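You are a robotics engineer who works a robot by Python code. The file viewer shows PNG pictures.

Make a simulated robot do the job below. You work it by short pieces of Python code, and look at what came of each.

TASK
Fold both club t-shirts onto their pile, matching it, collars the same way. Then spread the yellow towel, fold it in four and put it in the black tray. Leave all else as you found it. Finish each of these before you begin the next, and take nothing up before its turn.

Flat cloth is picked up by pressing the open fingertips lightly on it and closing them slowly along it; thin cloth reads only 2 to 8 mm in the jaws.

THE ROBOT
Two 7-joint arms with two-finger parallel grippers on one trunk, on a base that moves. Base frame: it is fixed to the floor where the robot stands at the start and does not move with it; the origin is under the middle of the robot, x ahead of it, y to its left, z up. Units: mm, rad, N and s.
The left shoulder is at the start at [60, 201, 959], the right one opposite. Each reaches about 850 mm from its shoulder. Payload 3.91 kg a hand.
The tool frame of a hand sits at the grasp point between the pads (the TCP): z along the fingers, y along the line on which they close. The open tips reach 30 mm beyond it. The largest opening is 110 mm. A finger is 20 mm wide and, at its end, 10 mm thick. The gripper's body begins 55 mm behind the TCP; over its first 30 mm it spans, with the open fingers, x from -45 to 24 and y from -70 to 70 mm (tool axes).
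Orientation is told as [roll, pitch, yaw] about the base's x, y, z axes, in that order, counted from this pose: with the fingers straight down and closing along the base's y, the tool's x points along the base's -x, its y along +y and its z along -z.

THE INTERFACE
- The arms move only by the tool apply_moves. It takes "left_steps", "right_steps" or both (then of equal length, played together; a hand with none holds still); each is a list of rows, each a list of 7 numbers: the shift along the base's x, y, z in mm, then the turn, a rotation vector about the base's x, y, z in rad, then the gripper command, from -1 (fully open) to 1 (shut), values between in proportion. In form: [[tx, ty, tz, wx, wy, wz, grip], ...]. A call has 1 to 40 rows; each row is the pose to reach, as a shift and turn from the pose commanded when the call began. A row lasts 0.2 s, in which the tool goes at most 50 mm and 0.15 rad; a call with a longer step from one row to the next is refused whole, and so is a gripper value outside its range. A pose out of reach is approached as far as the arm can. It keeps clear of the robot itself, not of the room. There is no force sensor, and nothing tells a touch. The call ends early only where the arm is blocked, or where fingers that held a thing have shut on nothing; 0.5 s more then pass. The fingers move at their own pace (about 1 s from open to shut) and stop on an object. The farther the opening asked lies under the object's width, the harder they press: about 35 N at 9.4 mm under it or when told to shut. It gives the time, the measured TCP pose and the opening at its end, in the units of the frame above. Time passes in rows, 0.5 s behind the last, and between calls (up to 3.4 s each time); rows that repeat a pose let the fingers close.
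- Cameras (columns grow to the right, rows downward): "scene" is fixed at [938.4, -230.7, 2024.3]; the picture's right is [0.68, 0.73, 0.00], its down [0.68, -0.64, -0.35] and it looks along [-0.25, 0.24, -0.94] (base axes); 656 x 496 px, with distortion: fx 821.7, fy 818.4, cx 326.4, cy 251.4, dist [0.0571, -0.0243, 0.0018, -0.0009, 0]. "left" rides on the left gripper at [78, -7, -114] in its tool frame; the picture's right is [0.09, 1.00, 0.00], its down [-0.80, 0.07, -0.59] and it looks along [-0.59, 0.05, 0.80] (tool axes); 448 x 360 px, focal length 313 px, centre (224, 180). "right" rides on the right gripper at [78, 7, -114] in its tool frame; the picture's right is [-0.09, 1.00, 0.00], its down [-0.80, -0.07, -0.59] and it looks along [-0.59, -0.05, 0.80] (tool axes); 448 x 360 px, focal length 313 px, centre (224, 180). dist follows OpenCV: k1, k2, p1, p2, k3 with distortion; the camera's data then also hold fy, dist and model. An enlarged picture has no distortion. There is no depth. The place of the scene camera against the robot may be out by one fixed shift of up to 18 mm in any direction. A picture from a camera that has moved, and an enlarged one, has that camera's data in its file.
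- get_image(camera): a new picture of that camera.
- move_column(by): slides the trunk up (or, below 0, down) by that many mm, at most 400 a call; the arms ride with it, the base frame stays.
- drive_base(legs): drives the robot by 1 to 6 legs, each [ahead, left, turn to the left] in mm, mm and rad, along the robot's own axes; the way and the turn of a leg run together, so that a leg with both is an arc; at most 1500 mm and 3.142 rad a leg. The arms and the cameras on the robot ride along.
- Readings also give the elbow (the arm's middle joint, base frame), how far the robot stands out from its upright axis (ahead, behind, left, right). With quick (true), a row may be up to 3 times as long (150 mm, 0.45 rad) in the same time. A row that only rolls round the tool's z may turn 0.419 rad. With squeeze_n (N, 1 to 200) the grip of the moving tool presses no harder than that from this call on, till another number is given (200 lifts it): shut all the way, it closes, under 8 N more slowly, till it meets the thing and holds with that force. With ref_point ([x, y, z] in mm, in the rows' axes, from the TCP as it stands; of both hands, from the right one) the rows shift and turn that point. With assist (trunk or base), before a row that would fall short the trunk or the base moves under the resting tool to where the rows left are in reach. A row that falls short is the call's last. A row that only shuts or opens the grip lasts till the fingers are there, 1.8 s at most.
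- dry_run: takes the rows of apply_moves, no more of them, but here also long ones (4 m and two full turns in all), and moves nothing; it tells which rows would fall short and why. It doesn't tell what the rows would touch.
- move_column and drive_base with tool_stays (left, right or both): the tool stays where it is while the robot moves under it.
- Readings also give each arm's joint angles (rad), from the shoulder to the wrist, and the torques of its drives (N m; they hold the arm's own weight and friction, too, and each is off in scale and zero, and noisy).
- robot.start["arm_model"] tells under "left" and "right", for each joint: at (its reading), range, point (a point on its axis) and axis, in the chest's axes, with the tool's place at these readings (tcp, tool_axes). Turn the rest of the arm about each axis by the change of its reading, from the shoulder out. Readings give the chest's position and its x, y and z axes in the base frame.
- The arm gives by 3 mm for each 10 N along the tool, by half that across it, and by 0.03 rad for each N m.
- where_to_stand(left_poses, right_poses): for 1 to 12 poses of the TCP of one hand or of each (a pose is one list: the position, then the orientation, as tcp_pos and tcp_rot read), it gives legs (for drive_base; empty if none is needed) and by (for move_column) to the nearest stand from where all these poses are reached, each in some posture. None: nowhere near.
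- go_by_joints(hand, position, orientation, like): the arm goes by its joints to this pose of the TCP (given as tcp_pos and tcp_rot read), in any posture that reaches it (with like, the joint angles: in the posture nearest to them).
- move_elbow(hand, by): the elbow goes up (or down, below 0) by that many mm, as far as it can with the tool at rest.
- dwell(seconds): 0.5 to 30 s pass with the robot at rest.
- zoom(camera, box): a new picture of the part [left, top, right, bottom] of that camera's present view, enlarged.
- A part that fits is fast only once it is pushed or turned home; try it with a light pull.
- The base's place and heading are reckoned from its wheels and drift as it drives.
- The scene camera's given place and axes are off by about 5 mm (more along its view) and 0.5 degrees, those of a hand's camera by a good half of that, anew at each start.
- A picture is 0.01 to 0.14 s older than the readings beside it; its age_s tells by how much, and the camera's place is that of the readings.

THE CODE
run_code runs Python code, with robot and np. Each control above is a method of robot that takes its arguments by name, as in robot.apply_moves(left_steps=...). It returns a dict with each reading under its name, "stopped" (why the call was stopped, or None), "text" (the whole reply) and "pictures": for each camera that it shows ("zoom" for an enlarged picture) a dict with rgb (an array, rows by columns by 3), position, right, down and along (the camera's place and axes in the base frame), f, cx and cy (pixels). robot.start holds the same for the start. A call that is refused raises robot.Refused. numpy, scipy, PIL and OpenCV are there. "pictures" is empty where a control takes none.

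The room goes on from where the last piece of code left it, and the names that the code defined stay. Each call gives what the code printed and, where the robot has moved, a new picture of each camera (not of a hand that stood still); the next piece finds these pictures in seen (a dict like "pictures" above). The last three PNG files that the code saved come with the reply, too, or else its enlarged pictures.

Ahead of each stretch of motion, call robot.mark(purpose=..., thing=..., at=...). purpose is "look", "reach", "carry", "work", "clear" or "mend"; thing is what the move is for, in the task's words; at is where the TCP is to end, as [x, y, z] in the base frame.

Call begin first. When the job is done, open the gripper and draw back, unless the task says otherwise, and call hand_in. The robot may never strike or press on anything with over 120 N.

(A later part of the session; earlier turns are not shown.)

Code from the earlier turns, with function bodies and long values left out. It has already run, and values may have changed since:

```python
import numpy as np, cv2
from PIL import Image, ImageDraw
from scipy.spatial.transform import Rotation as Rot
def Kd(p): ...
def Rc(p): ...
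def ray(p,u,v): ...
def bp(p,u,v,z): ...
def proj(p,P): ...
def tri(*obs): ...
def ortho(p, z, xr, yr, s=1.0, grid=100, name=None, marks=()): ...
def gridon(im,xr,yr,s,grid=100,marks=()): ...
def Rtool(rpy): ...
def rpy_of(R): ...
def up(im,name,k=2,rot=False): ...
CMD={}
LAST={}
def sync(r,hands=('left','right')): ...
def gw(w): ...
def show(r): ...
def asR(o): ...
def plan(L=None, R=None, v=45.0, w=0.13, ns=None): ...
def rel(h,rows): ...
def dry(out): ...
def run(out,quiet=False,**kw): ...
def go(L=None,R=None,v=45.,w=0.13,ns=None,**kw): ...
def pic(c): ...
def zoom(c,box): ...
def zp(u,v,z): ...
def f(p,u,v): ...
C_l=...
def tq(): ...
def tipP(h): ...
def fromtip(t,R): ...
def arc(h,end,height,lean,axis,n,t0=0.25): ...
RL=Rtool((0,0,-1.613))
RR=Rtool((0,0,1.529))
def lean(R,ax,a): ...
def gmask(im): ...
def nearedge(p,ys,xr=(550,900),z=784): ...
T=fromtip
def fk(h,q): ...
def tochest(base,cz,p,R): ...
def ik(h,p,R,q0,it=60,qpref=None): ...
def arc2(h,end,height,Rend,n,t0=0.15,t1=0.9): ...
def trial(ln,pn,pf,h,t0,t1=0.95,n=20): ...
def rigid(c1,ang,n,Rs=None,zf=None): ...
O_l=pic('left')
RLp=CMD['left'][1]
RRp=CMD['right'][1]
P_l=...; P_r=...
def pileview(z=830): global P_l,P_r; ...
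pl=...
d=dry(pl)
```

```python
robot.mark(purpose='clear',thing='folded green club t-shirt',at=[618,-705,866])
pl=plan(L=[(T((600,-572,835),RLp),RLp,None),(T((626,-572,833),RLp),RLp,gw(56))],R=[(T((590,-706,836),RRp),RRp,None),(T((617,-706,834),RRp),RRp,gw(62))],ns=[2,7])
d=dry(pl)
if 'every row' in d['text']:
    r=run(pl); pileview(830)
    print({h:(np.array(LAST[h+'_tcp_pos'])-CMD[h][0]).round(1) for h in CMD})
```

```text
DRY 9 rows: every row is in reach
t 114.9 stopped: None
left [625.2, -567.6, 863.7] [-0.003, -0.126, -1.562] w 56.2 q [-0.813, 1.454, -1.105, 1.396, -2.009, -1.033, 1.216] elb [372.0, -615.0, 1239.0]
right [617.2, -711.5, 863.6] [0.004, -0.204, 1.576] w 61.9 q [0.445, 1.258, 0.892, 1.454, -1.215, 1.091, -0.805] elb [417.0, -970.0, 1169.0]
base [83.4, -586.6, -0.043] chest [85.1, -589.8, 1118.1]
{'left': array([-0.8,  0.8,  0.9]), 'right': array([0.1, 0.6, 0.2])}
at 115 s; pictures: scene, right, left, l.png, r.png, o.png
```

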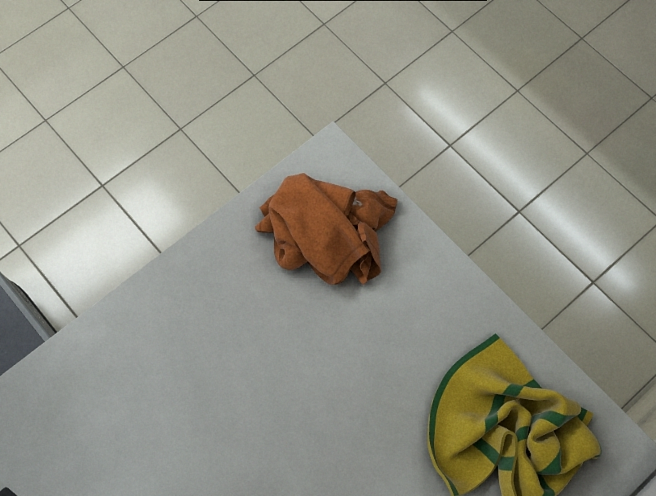

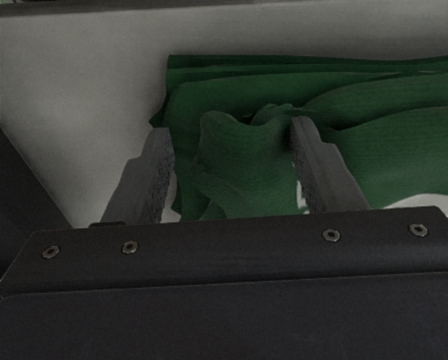

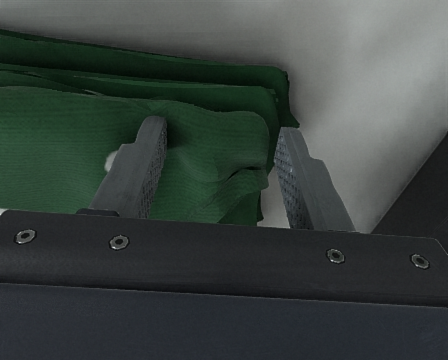

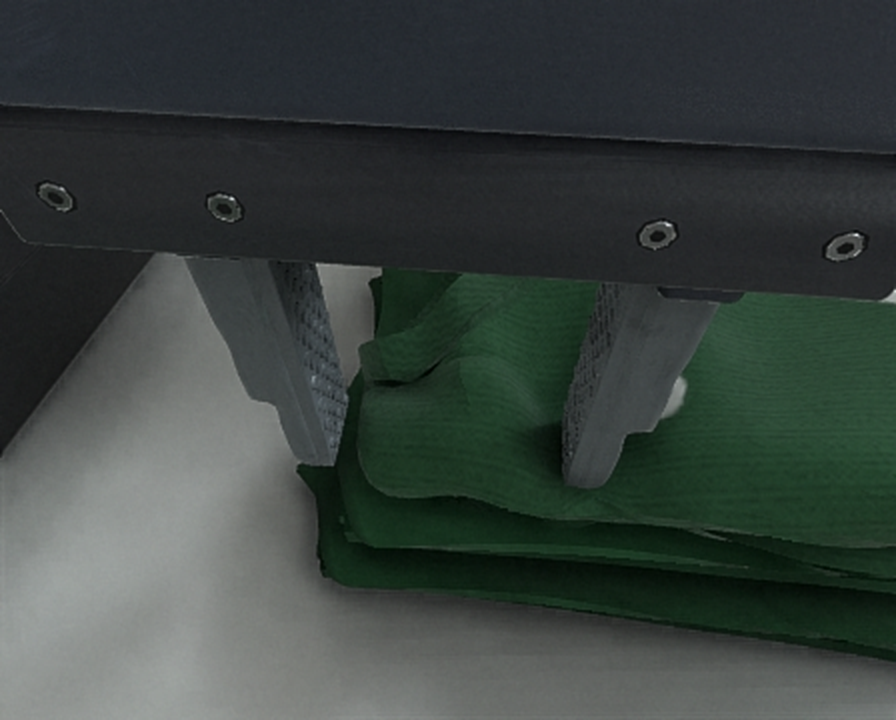

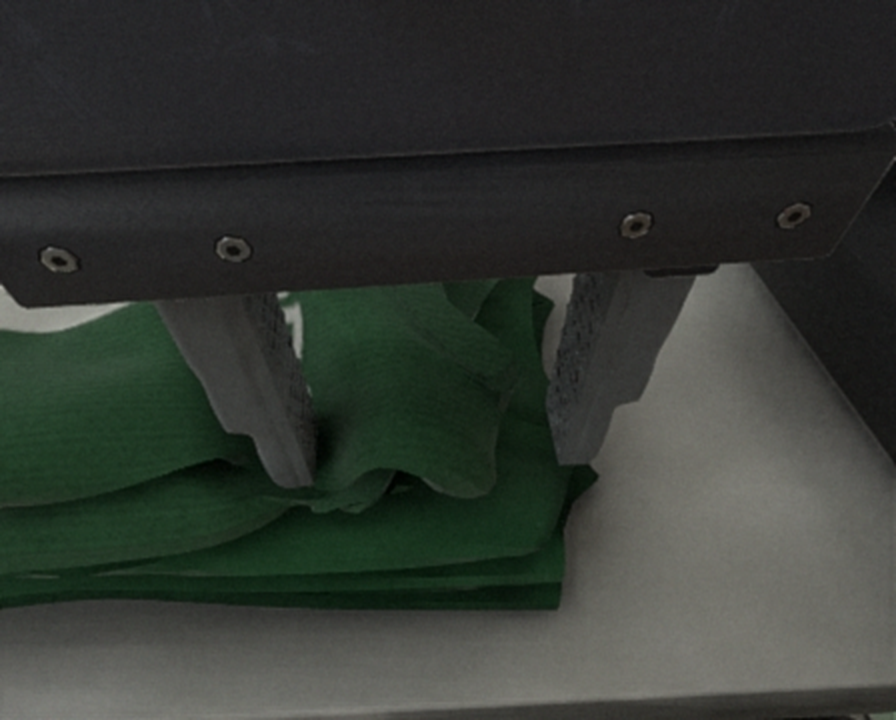

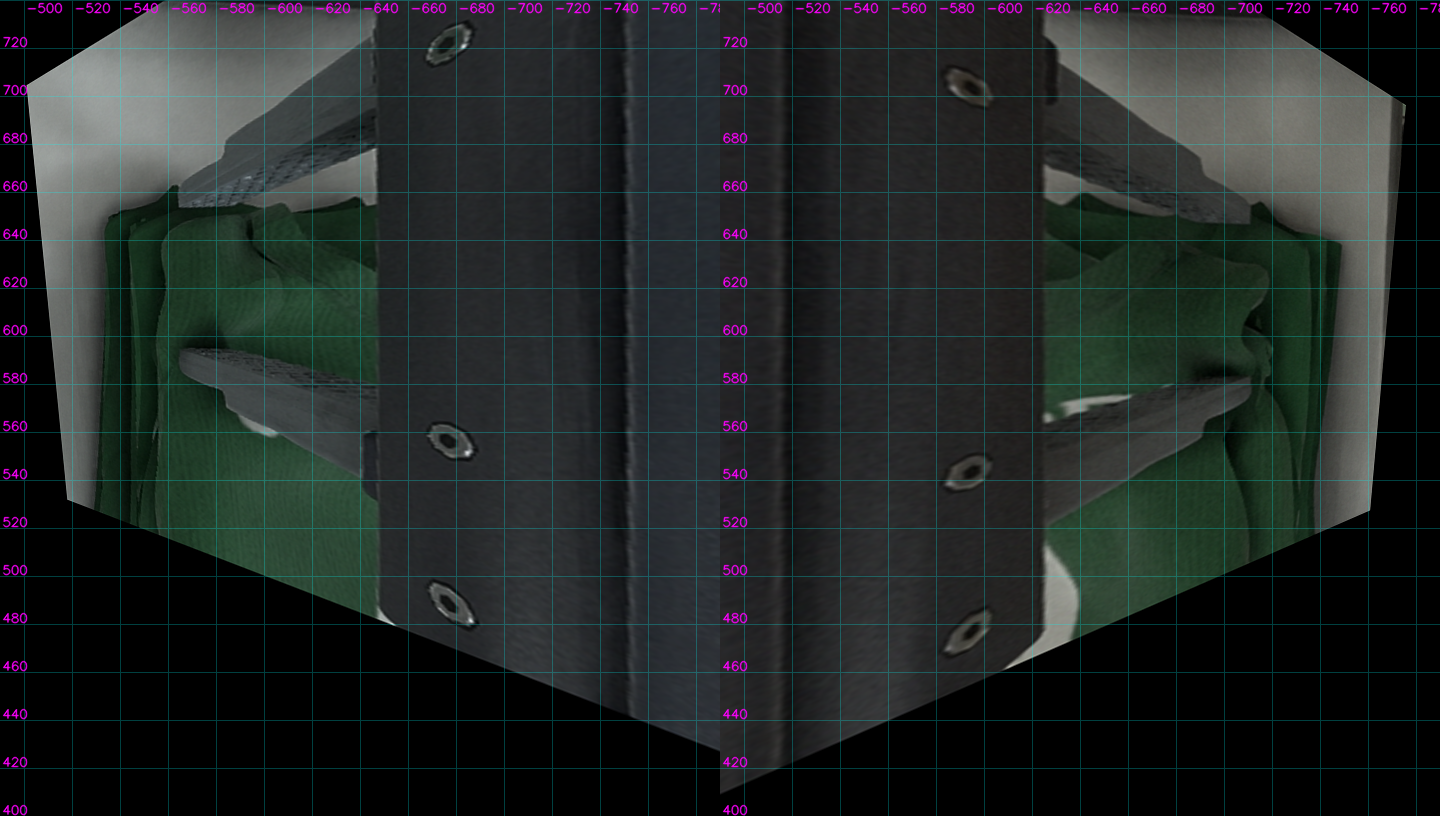

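```python
robot.mark(purpose='clear',thing='folded green club t-shirt',at=[560,-730,990])
pl=plan(L=[(T((626,-570,875),RLp),RLp,None),(T((565,-565,955),RL),RL,gw(100))],R=[(T((617,-708,875),RRp),RRp,None),(T((555,-725,955),RR),RR,gw(100))],ns=[2,3])
d=dry(pl)
if 'every row' in d['text']:
    r=run(pl); pileview(835)
```

```text
DRY 5 rows: every row is in reach
t 116.6 stopped: None
left [565.0, -564.4, 985.0] [-0.002, 0.0, -1.614] w 100.1 q [-1.115, 1.271, -1.293, 1.602, -2.222, -1.176, 1.279] elb [283.0, -634.0, 1311.0]
right [555.2, -724.6, 984.8] [-0.002, 0.003, 1.529] w 100.4 q [0.382, 0.923, 0.963, 1.696, -1.108, 1.302, -0.579] elb [377.0, -967.0, 1275.0]
base [83.5, -586.6, -0.043] chest [85.1, -589.8, 1117.3]
at 117 s; pictures: scene, right, left, l.png, r.png, o.png
```

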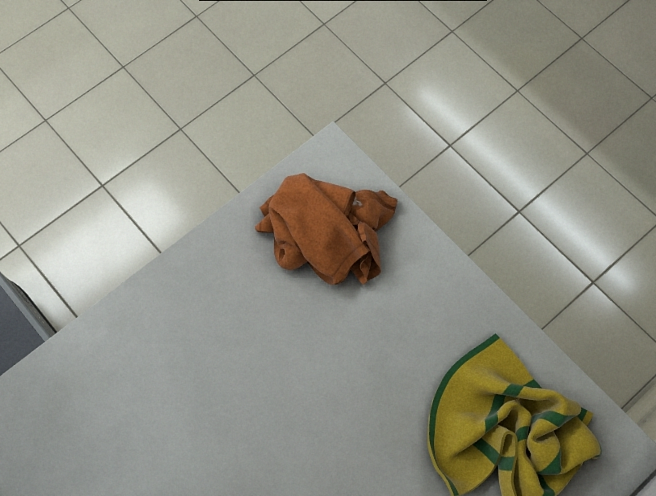

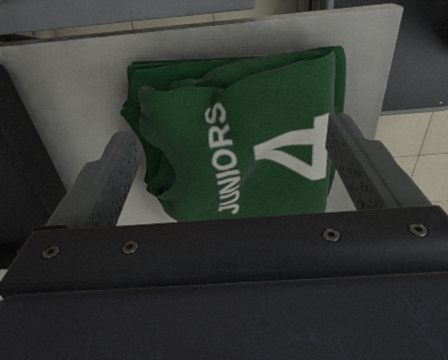

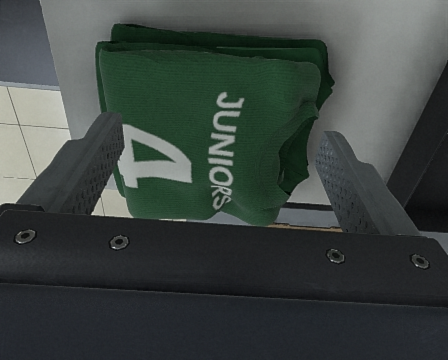

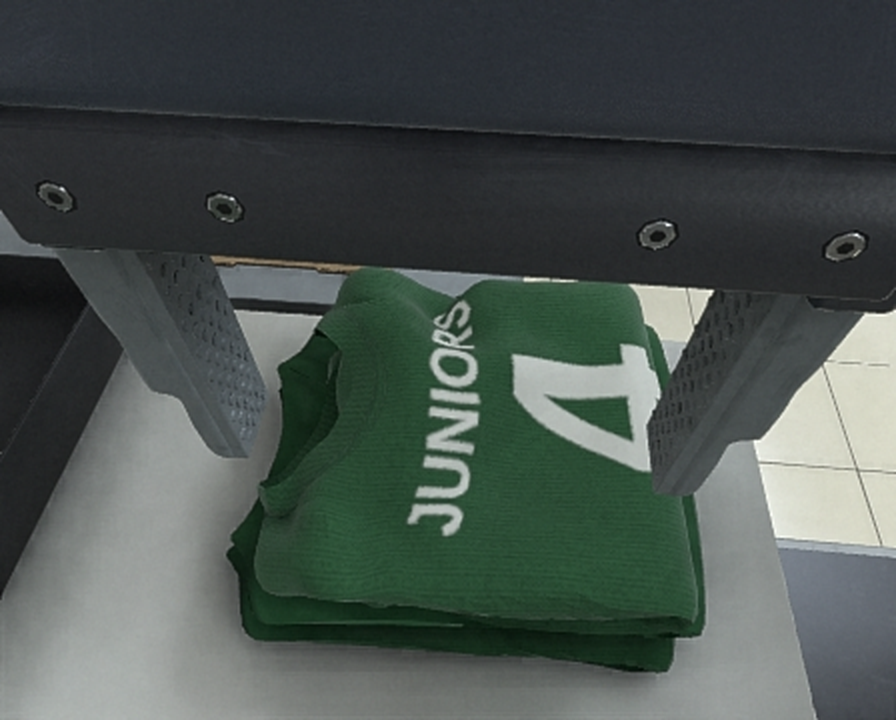

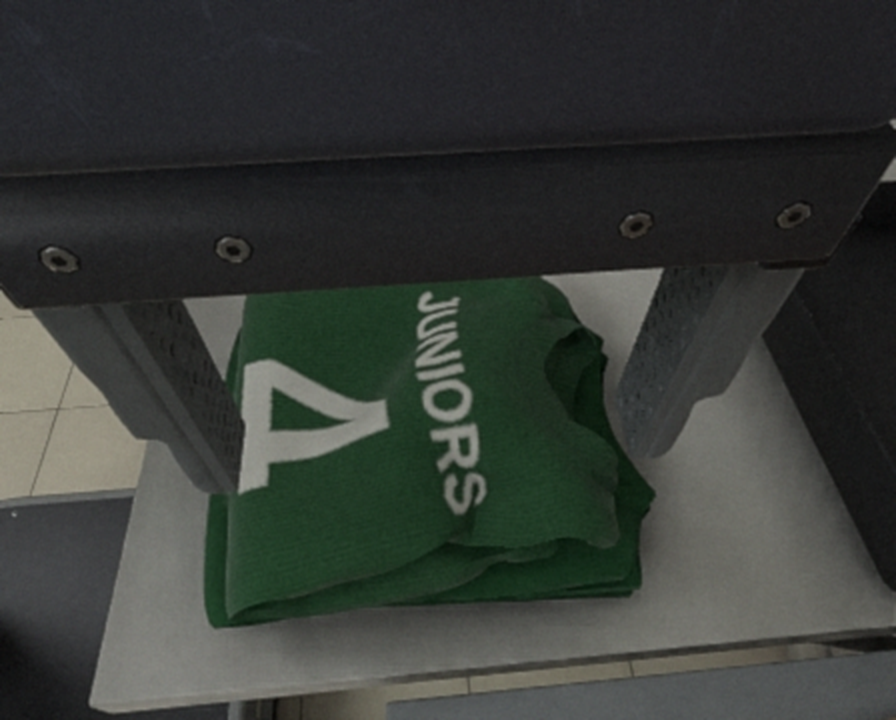

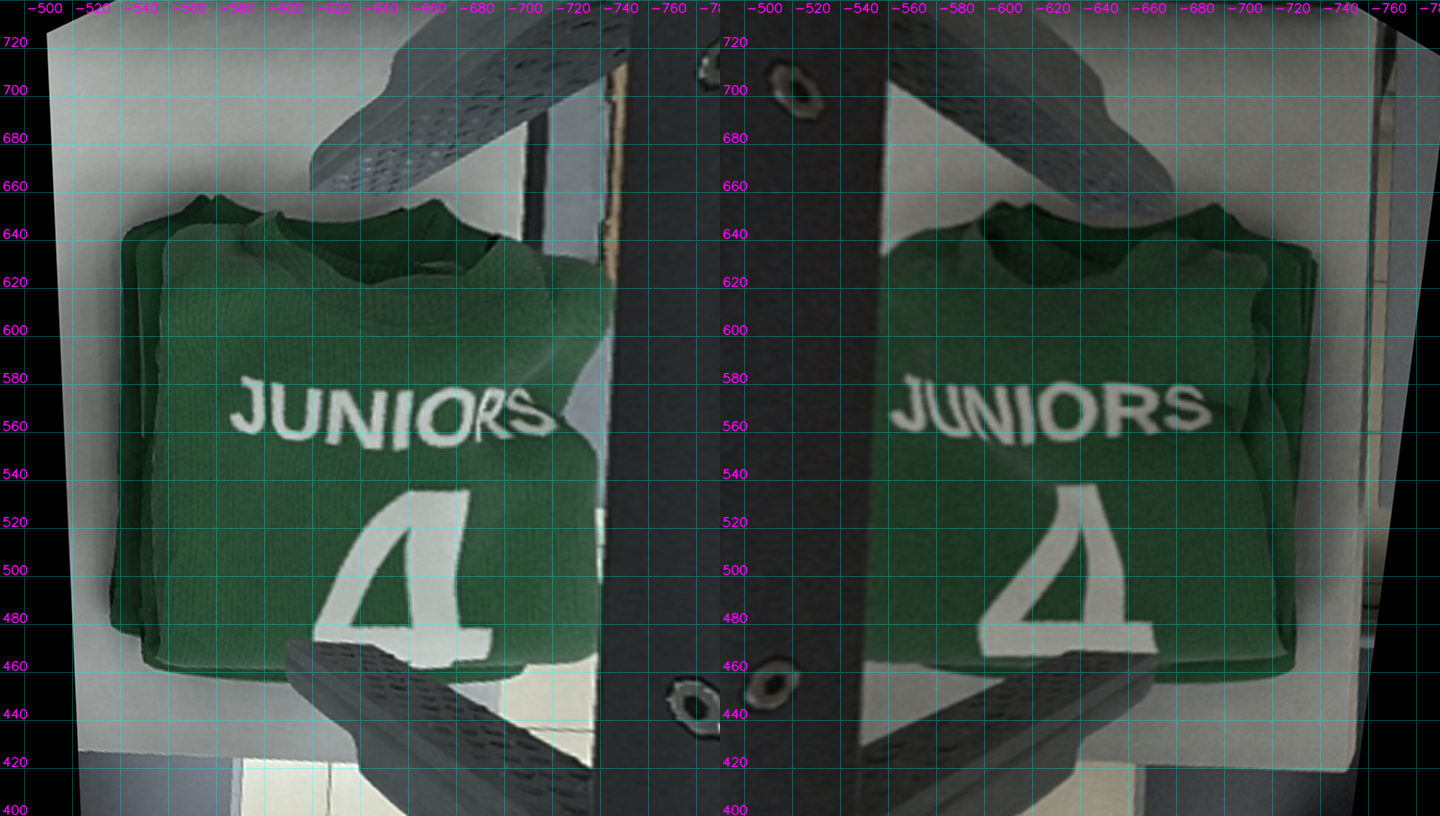

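```python
Q_l,Q_r=P_l,P_r
for n,a,b in [('4topL',(513,392),(386,400)),('4topR',(512,354),(389,428)),('J top',(411,520),(456,300)),('S',(462,305),(484,500)),('O',(454,388),(446,405)),('4 barR',(621,345),(268,487))]:
    X,e=tri(f(Q_l,*a),f(Q_r,*b)); print(n,X.round(1),np.round(e,1))
up(zoom('left',[200,20,360,230])['rgb'],'z1.png',2.2,True)
up(zoom('right',[100,30,260,225])['rgb'],'z2.png',2.2,True)
```

```text
4topL [ 538.4 -646.   859.5] [0.2 0.2]
4topR [ 538.9 -663.8  864.7] [0.3 0.3]
J top [ 579.8 -585.1  854. ] [1. 1.]
S [ 569.  -699.1  859.1] [5.5 5.5]
O [ 565.5 -649.7  855.6] [0.3 0.3]
4 barR [ 484.9 -679.6  854.3] [0.5 0.5]
at 117 s; pictures: z1.png, z2.png
```

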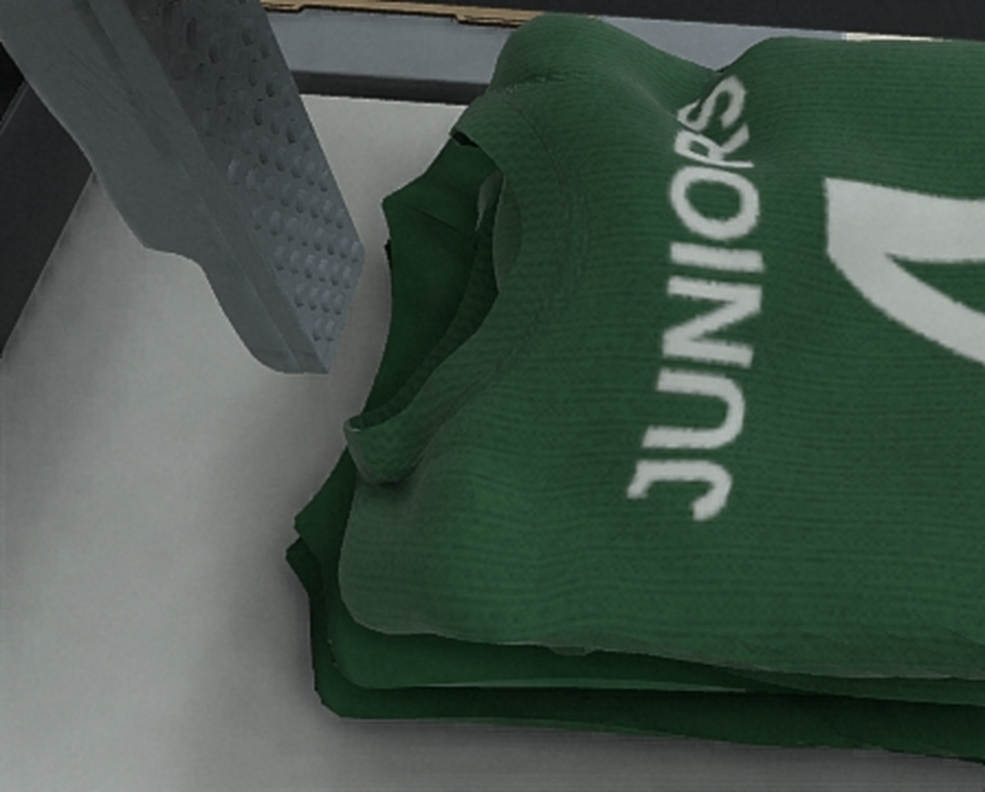

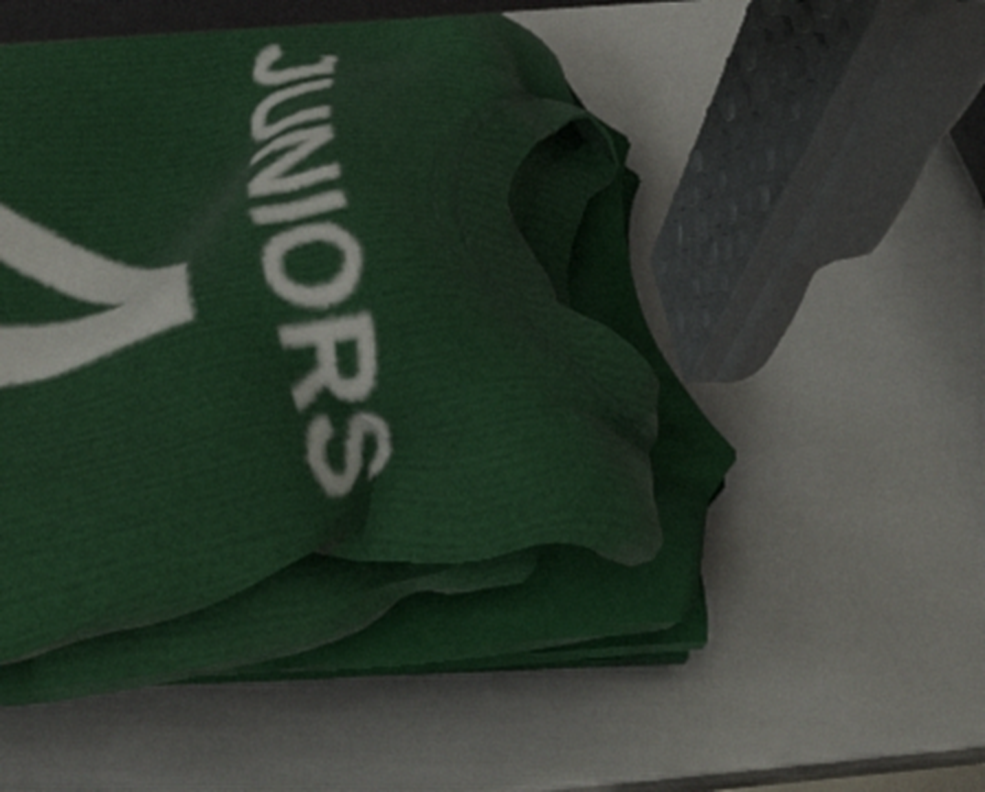

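```python
def gam(im,g=0.6): return (255*(im/255.)**g).astype(np.uint8)
up(gam(zoom('right',[120,50,240,125])['rgb']),'z1.png',2.2,True)
up(gam(zoom('left',[200,25,340,110])['rgb']),'z2.png',2.2,True)
up(gam(zoom('left',[260,95,335,200])['rgb']),'z3.png',2.2,True)
```

```text
at 117 s; pictures: z1.png, z2.png, z3.png
```

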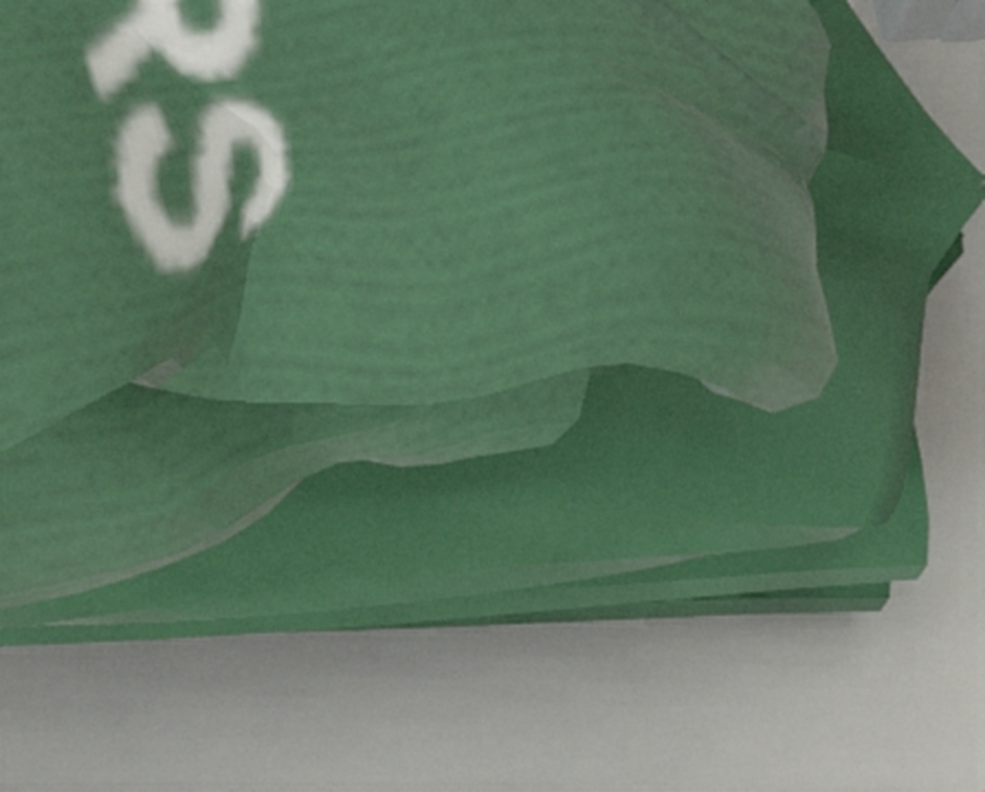

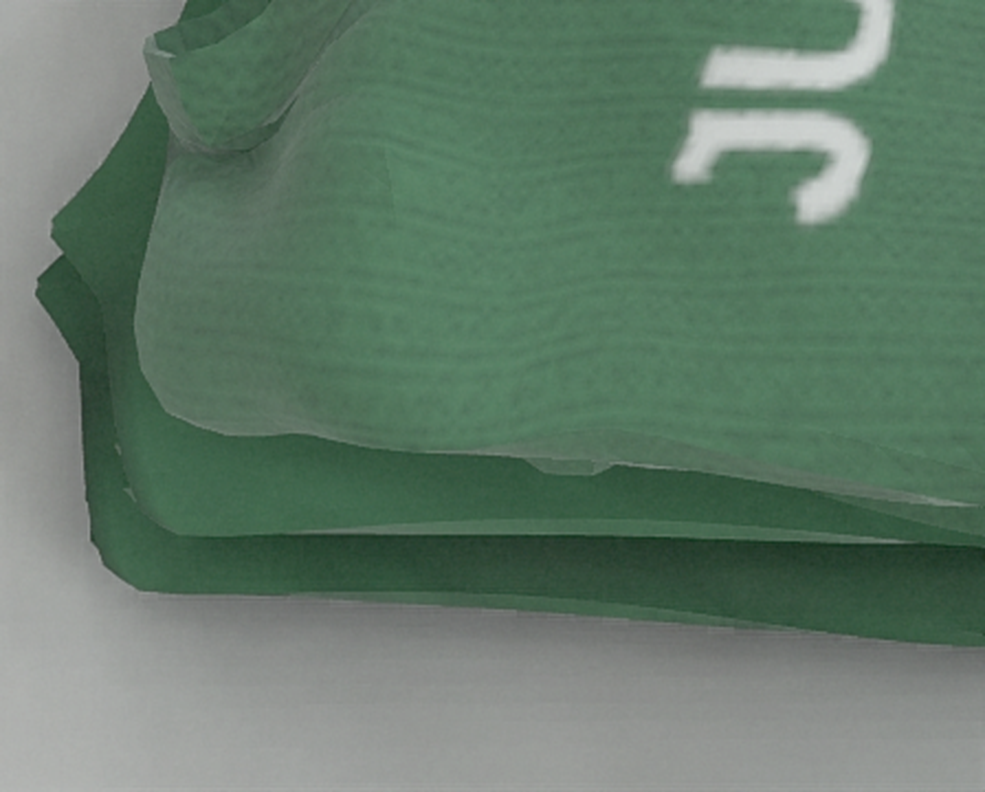

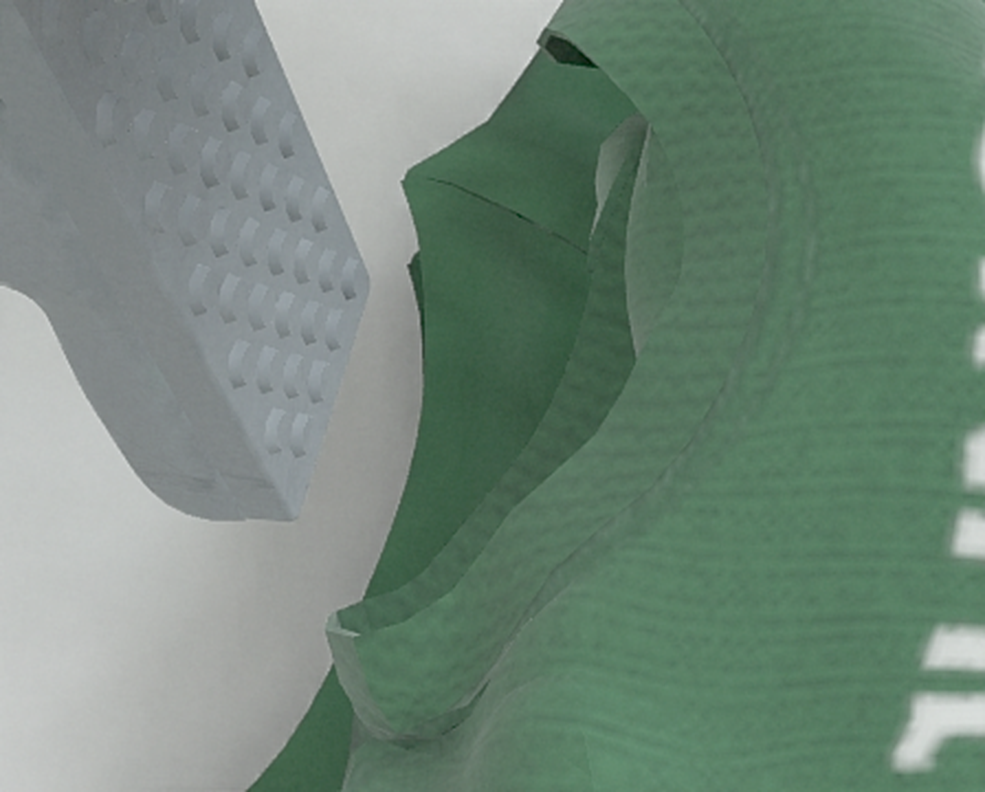

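```python
b0=np.array([220.7,-281.9]);B=Rot.from_euler('z',-0.043).as_matrix()[:2,:2]
print([(B.T@(bp(*f(C_l,u,v),200)[:2]-b0)).round().tolist() for u,v in [(722,432),(800,445),(850,485),(804,461),(838,488)]])
b0=np.array([83.4,-586.6])
print([(B.T@(bp(*f(O_l,u,v),200)[:2]-b0)).round().tolist() for u,v in [(634,645),(660,630),(720,632),(850,655),(652,652),(688,648)]])
print('leg',[bp(*f(Q_r,u,v),z).round().tolist() for z in(0,200,700) for u,v in [(228,712),(275,706)]])
print(LAST['stands out'])
up(gam(zoom('right',[230,0,448,60])['rgb']),'z1.png',2.2,True)
```

```text
[[-76.0, -264.0], [-191.0, -252.0], [-248.0, -191.0], [-190.0, -225.0], [-229.0, -185.0]]
[[169.0, -226.0], [130.0, -253.0], [43.0, -262.0], [-136.0, -255.0], [144.0, -220.0], [92.0, -233.0]]
leg [[228.0, -626.0, 0.0], [300.0, -627.0, 0.0], [286.0, -658.0, 200.0], [345.0, -659.0, 200.0], [430.0, -738.0, 700.0], [456.0, -738.0, 700.0]]
[550.0, 290.0, 300.0, 440.0]
at 117 s; pictures: z1.png
```

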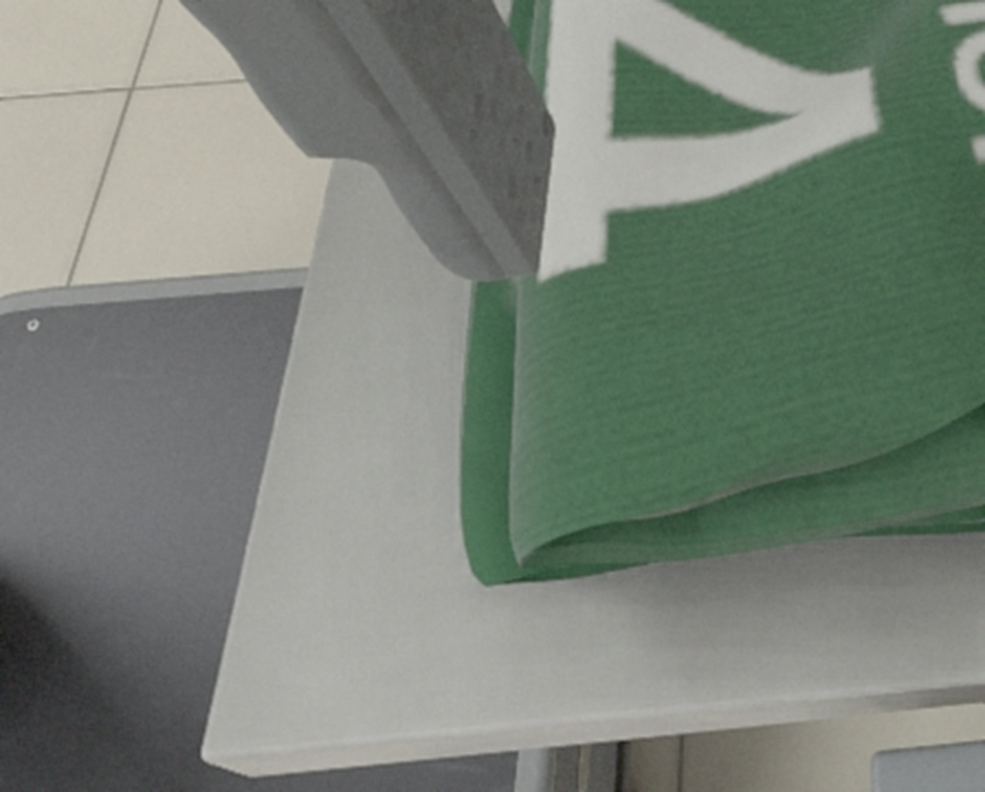

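```python
robot.mark(purpose='mend',thing='folded green club t-shirt',at=[685,-640,875])
r=robot.drive_base(legs=[[65,0,0]]); show(r); sync(r)
RB=lean(Rtool((0,0,np.pi)),(0,1,0),0.5)
pl=plan(L=[((600,-400,990),RL,None),(None,None,None)],R=[(T((675,-660,920),RB),RB,gw(50)),(T((675,-640,850),RB),RB,None)])
d=dry(pl)
if 'every row' in d['text']:
    r=run(pl); U_r=pic('right'); up(gam(U_r['rgb']),'r.png',2,True)
    up(gam(zoom('right',[70,20,380,230])['rgb']),'z1.png',2.4,True)
```

```text
t 118.0 stopped: None
left [629.0, -566.8, 984.5] [-0.002, -0.002, -1.614] w 100.1 q [-1.114, 1.271, -1.293, 1.602, -2.22, -1.176, 1.279] elb [347.0, -636.0, 1311.0]
right [619.1, -726.9, 984.2] [0.0, 0.002, 1.529] w 100.4 q [0.382, 0.923, 0.963, 1.696, -1.108, 1.302, -0.579] elb [441.0, -969.0, 1274.0]
base [146.5, -590.4, -0.039] chest [149.0, -592.1, 1117.3]
DRY 15 rows: every row is in reach
t 122.0 stopped: None
left [599.4, -399.1, 989.9] [-0.002, -0.002, -1.614] w 100.1 q [-0.932, 1.065, -1.407, 1.854, -2.3, -1.052, 0.859] elb [384.0, -566.0, 1351.0]
right [689.0, -639.8, 876.5] [0.002, -0.498, 3.138] w 49.7 q [0.03, 1.564, 0.949, 0.712, -1.079, 1.796, -2.508] elb [535.0, -819.0, 1114.0]
base [146.5, -590.4, -0.039] chest [149.0, -591.2, 1115.4]
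at 122 s; pictures: scene, right, left, r.png, z1.png
```

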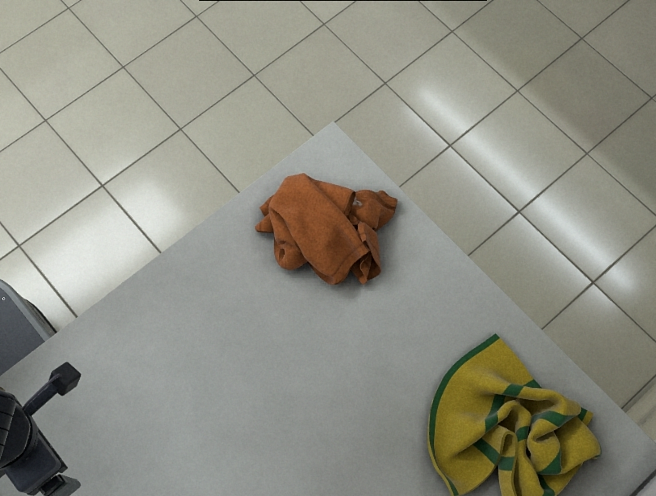

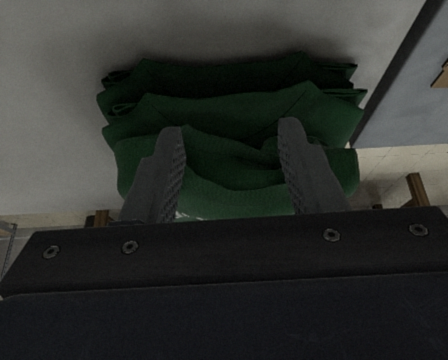

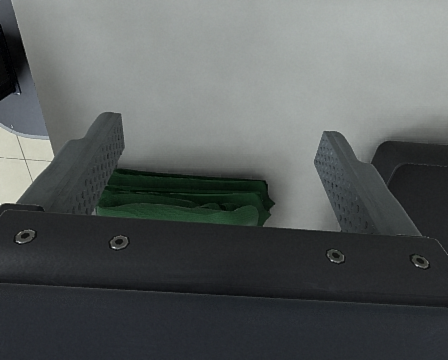

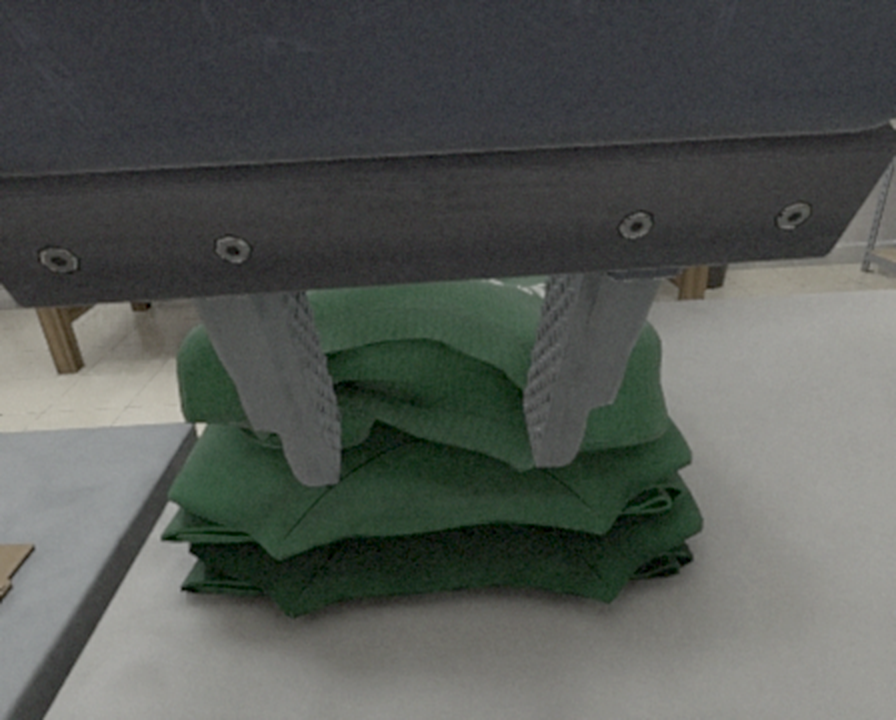

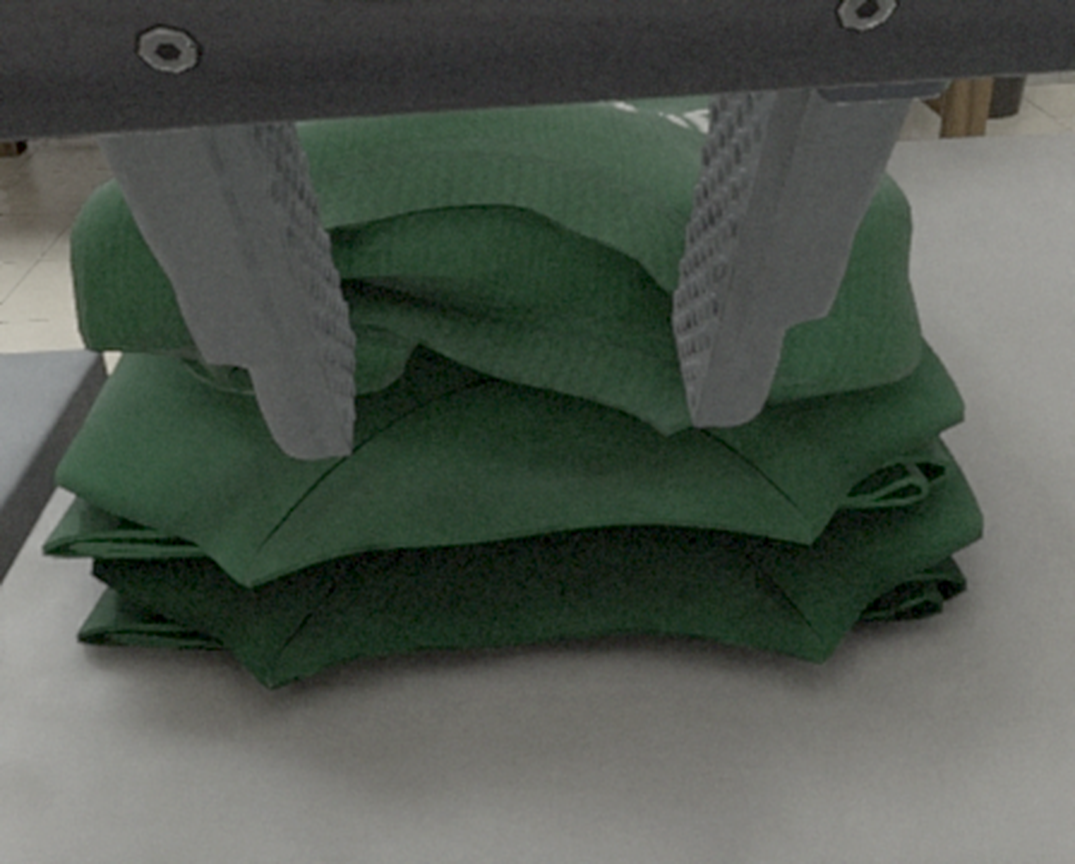

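```python
RB0=Rtool((0,0,np.pi))
robot.mark(purpose='mend',thing='folded green club t-shirt',at=[510,-640,860])
pl=plan(R=[(T((660,-640,890),RB),RB,gw(70)),(T((515,-640,885),RB0),RB0,gw(96)),(T((510,-640,845),RB0),RB0,None),(T((510,-640,831),RB0),RB0,None)],ns=[2,4,2,3])
d=dry(pl)
if 'every row' in d['text']:
    r=run(pl); V_r=pic('right'); V_l=pic('left'); up(gam(V_r['rgb']),'r.png',2,True)
    print({h:(np.array(LAST[h+'_tcp_pos'])-CMD[h][0]).round(1) for h in CMD}); tq()
    up(gam(zoom('left',[80,150,290,240])['rgb']),'z1.png',2.4,True)
```

```text
DRY 11 rows: every row is in reach
t 124.6 stopped: None
left [599.2, -399.4, 990.1] [-0.002, -0.002, -1.614] w 100.1 q [-0.927, 1.066, -1.401, 1.854, -2.297, -1.047, 0.857] elb [385.0, -566.0, 1352.0]
right [509.1, -640.1, 862.7] [-0.002, 0.002, -3.136] w 95.7 q [0.297, 1.265, 0.909, 2.011, -1.536, 1.201, -1.595] elb [501.0, -931.0, 1181.0]
base [146.5, -590.4, -0.039] chest [148.3, -591.4, 1117.7]
{'left': array([-0.8,  0.6,  0.1]), 'right': array([-0.9, -0.1,  1.7])}
tq [-4.6, -10.32, -3.87, -4.38, 0.03, 0.01, 0.03] [-4.88, -11.27, 3.71, 0.22, 0.11, 0.01, -0.06]
at 125 s; pictures: scene, right, r.png, z1.png
```

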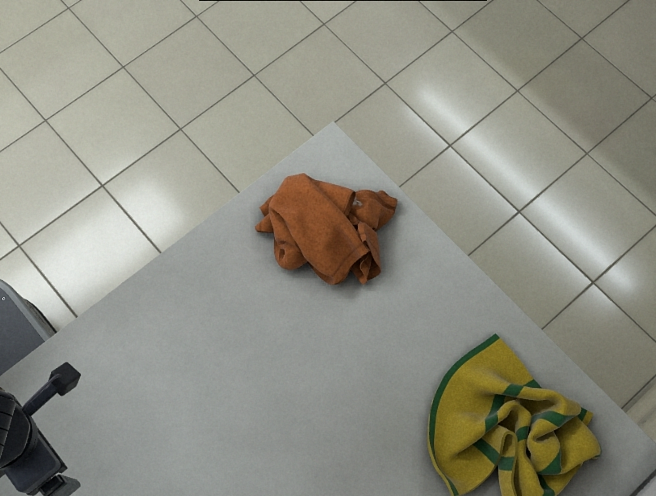

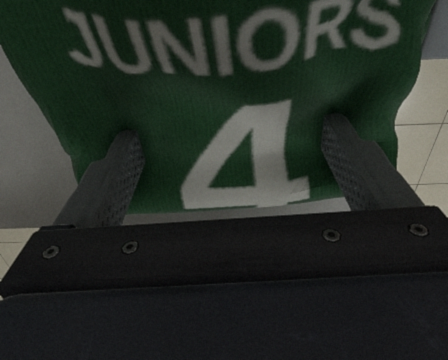

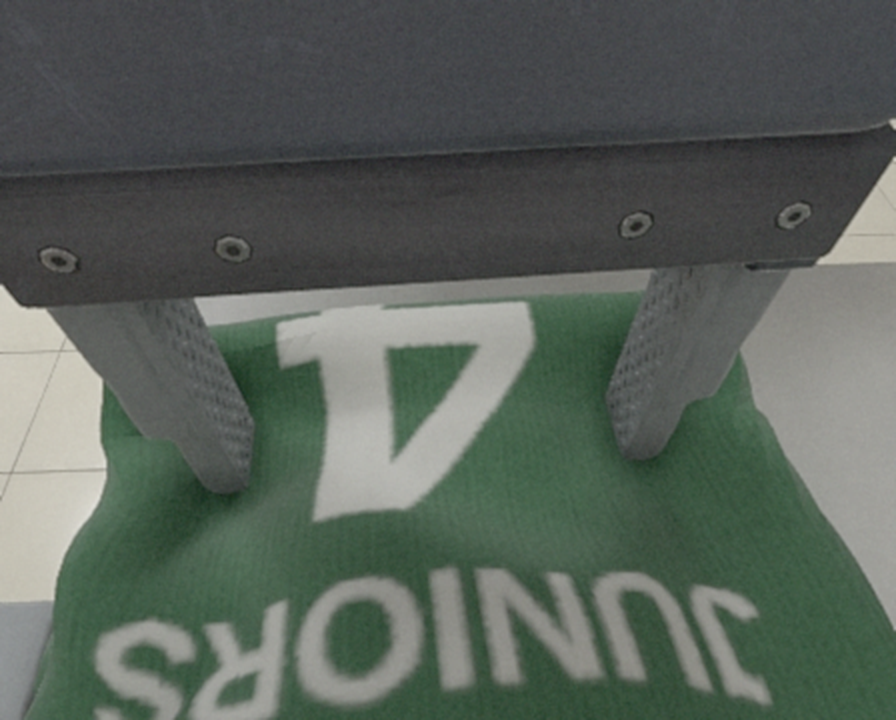

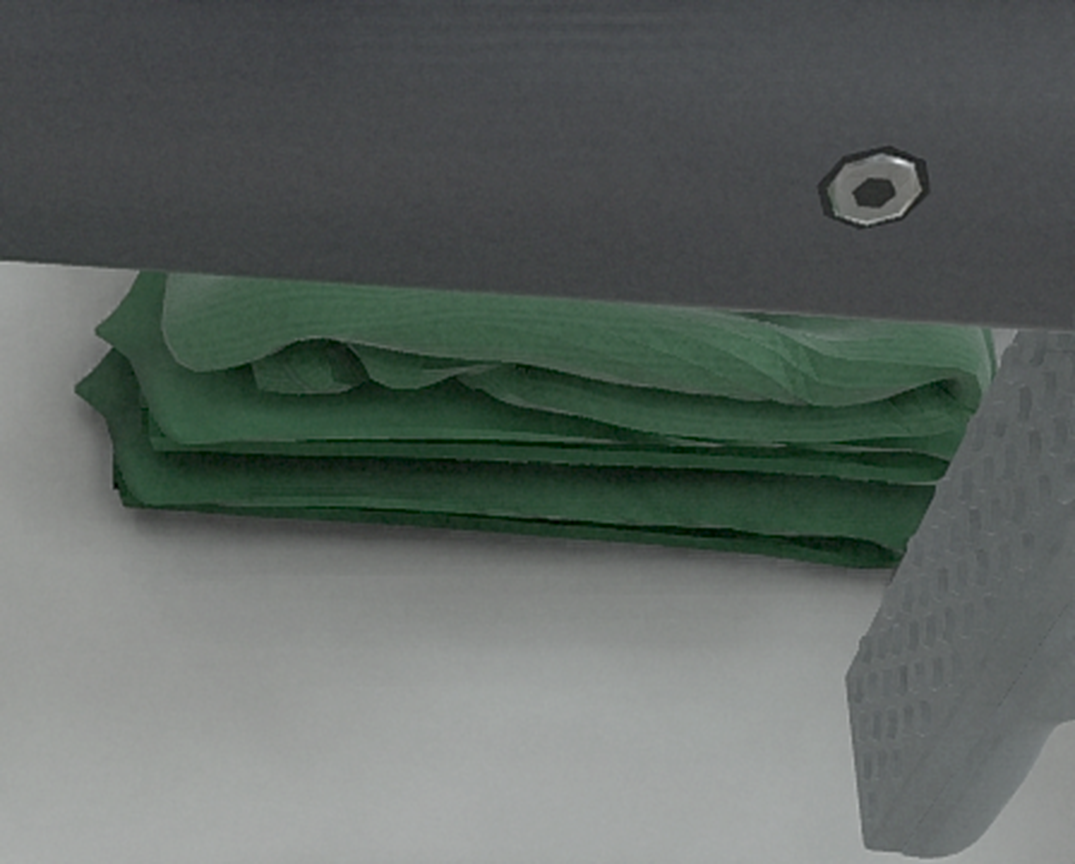

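```python
W0=zoom('left',[90,160,290,225])
r=go(R=[(T((492,-640,831.5),RB0),RB0,None)],ns=[4])
W1=zoom('left',[90,160,290,225])
print({h:(np.array(LAST[h+'_tcp_pos'])-CMD[h][0]).round(1) for h in CMD}); tq()
print(W0['rgb'].shape)
def sideimg(p): return ortho(p,822,(420,690),(-600,-510),3.6)
im=np.hstack([gridon(gam(sideimg(p)),(420,690),(-600,-510),3.6,20) for p in(W0,W1)])
Image.fromarray(im).save('o.png')
up(gam(W1['rgb']),'z1.png',2.4,True)
```

```text
t 129.7 stopped: None
left [599.4, -399.3, 990.0] [-0.002, -0.002, -1.614] w 100.1 q [-0.929, 1.066, -1.403, 1.854, -2.299, -1.049, 0.859] elb [385.0, -566.0, 1352.0]
right [491.7, -640.4, 863.3] [-0.002, 0.003, -3.138] w 95.7 q [0.3, 1.264, 0.916, 2.07, -1.555, 1.206, -1.532] elb [500.0, -932.0, 1181.0]
base [146.5, -590.4, -0.039] chest [148.6, -591.4, 1116.9]
{'left': array([-0.6,  0.7,  0. ]), 'right': array([-0.3, -0.4,  1.8])}
tq [-4.72, -10.15, -3.78, -4.62, -0.03, 0.0, 0.04] [-5.07, -11.02, 3.86, 1.17, 0.6, 0.11, -0.05]
(360, 448, 3)
at 130 s; pictures: scene, right, o.png, z1.png
```

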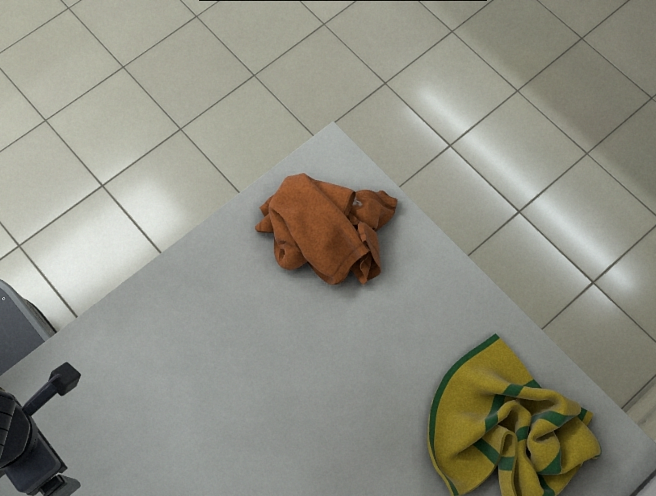

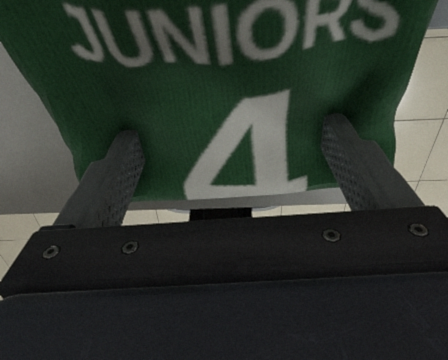

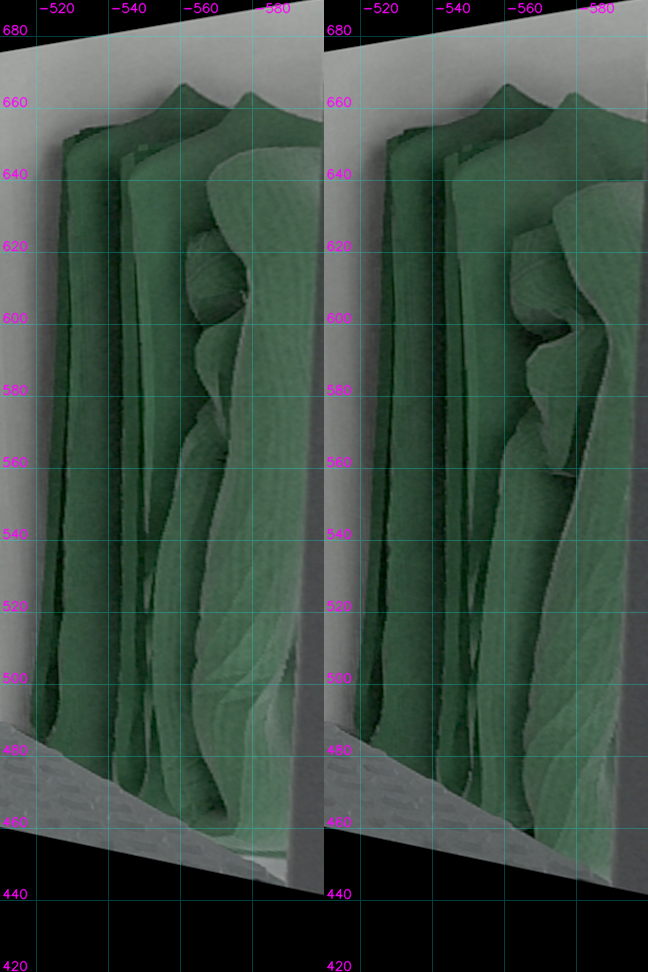

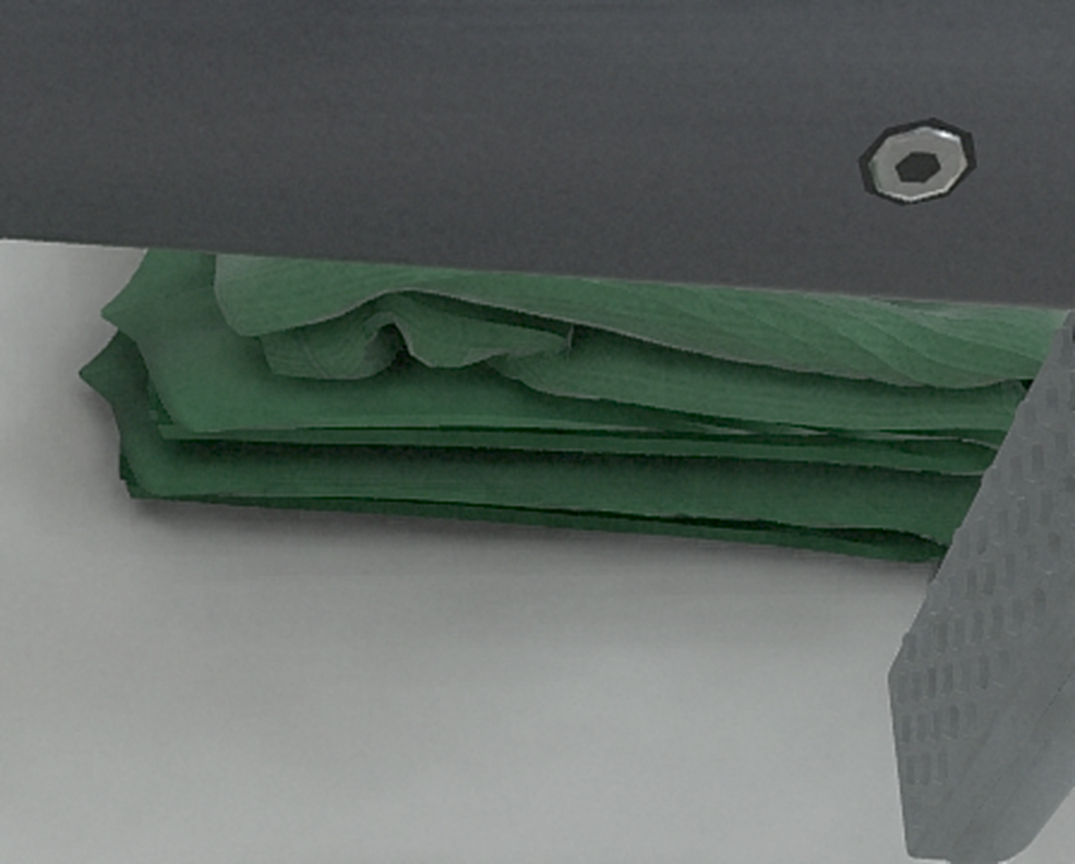

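```python
RB1=lean(Rtool((0,0,np.pi)),(0,1,0),0.15)
pl=plan(R=[(T((468,-640,832),RB0),RB0,None),(T((468,-640,890),RB0),RB0,None),(T((625,-640,900),RB1),RB1,None)],ns=[4,2,4])
d=dry(pl)
if 'every row' in d['text']:
    r=run(pl); V_r=pic('right'); up(gam(V_r['rgb']),'r.png',2,True)
    W2=zoom('left',[90,160,290,225]); up(gam(W2['rgb']),'z1.png',2.4,True)
    Image.fromarray(gridon(gam(ortho(V_r,825,(420,700),(-760,-520),3)),(420,700),(-760,-520),3,20)).save('o.png')
```

```text
DRY 10 rows: every row is in reach
t 135.6 stopped: None
left [599.1, -399.4, 990.1] [-0.002, -0.002, -1.614] w 100.1 q [-0.929, 1.066, -1.401, 1.855, -2.297, -1.047, 0.857] elb [385.0, -566.0, 1353.0]
right [628.1, -640.1, 930.1] [0.002, -0.148, -3.14] w 95.7 q [0.229, 1.281, 1.038, 1.463, -1.227, 1.485, -2.087] elb [509.0, -910.0, 1183.0]
base [146.5, -590.4, -0.039] chest [148.6, -591.4, 1117.6]
at 136 s; pictures: scene, right, r.png, z1.png, o.png
```

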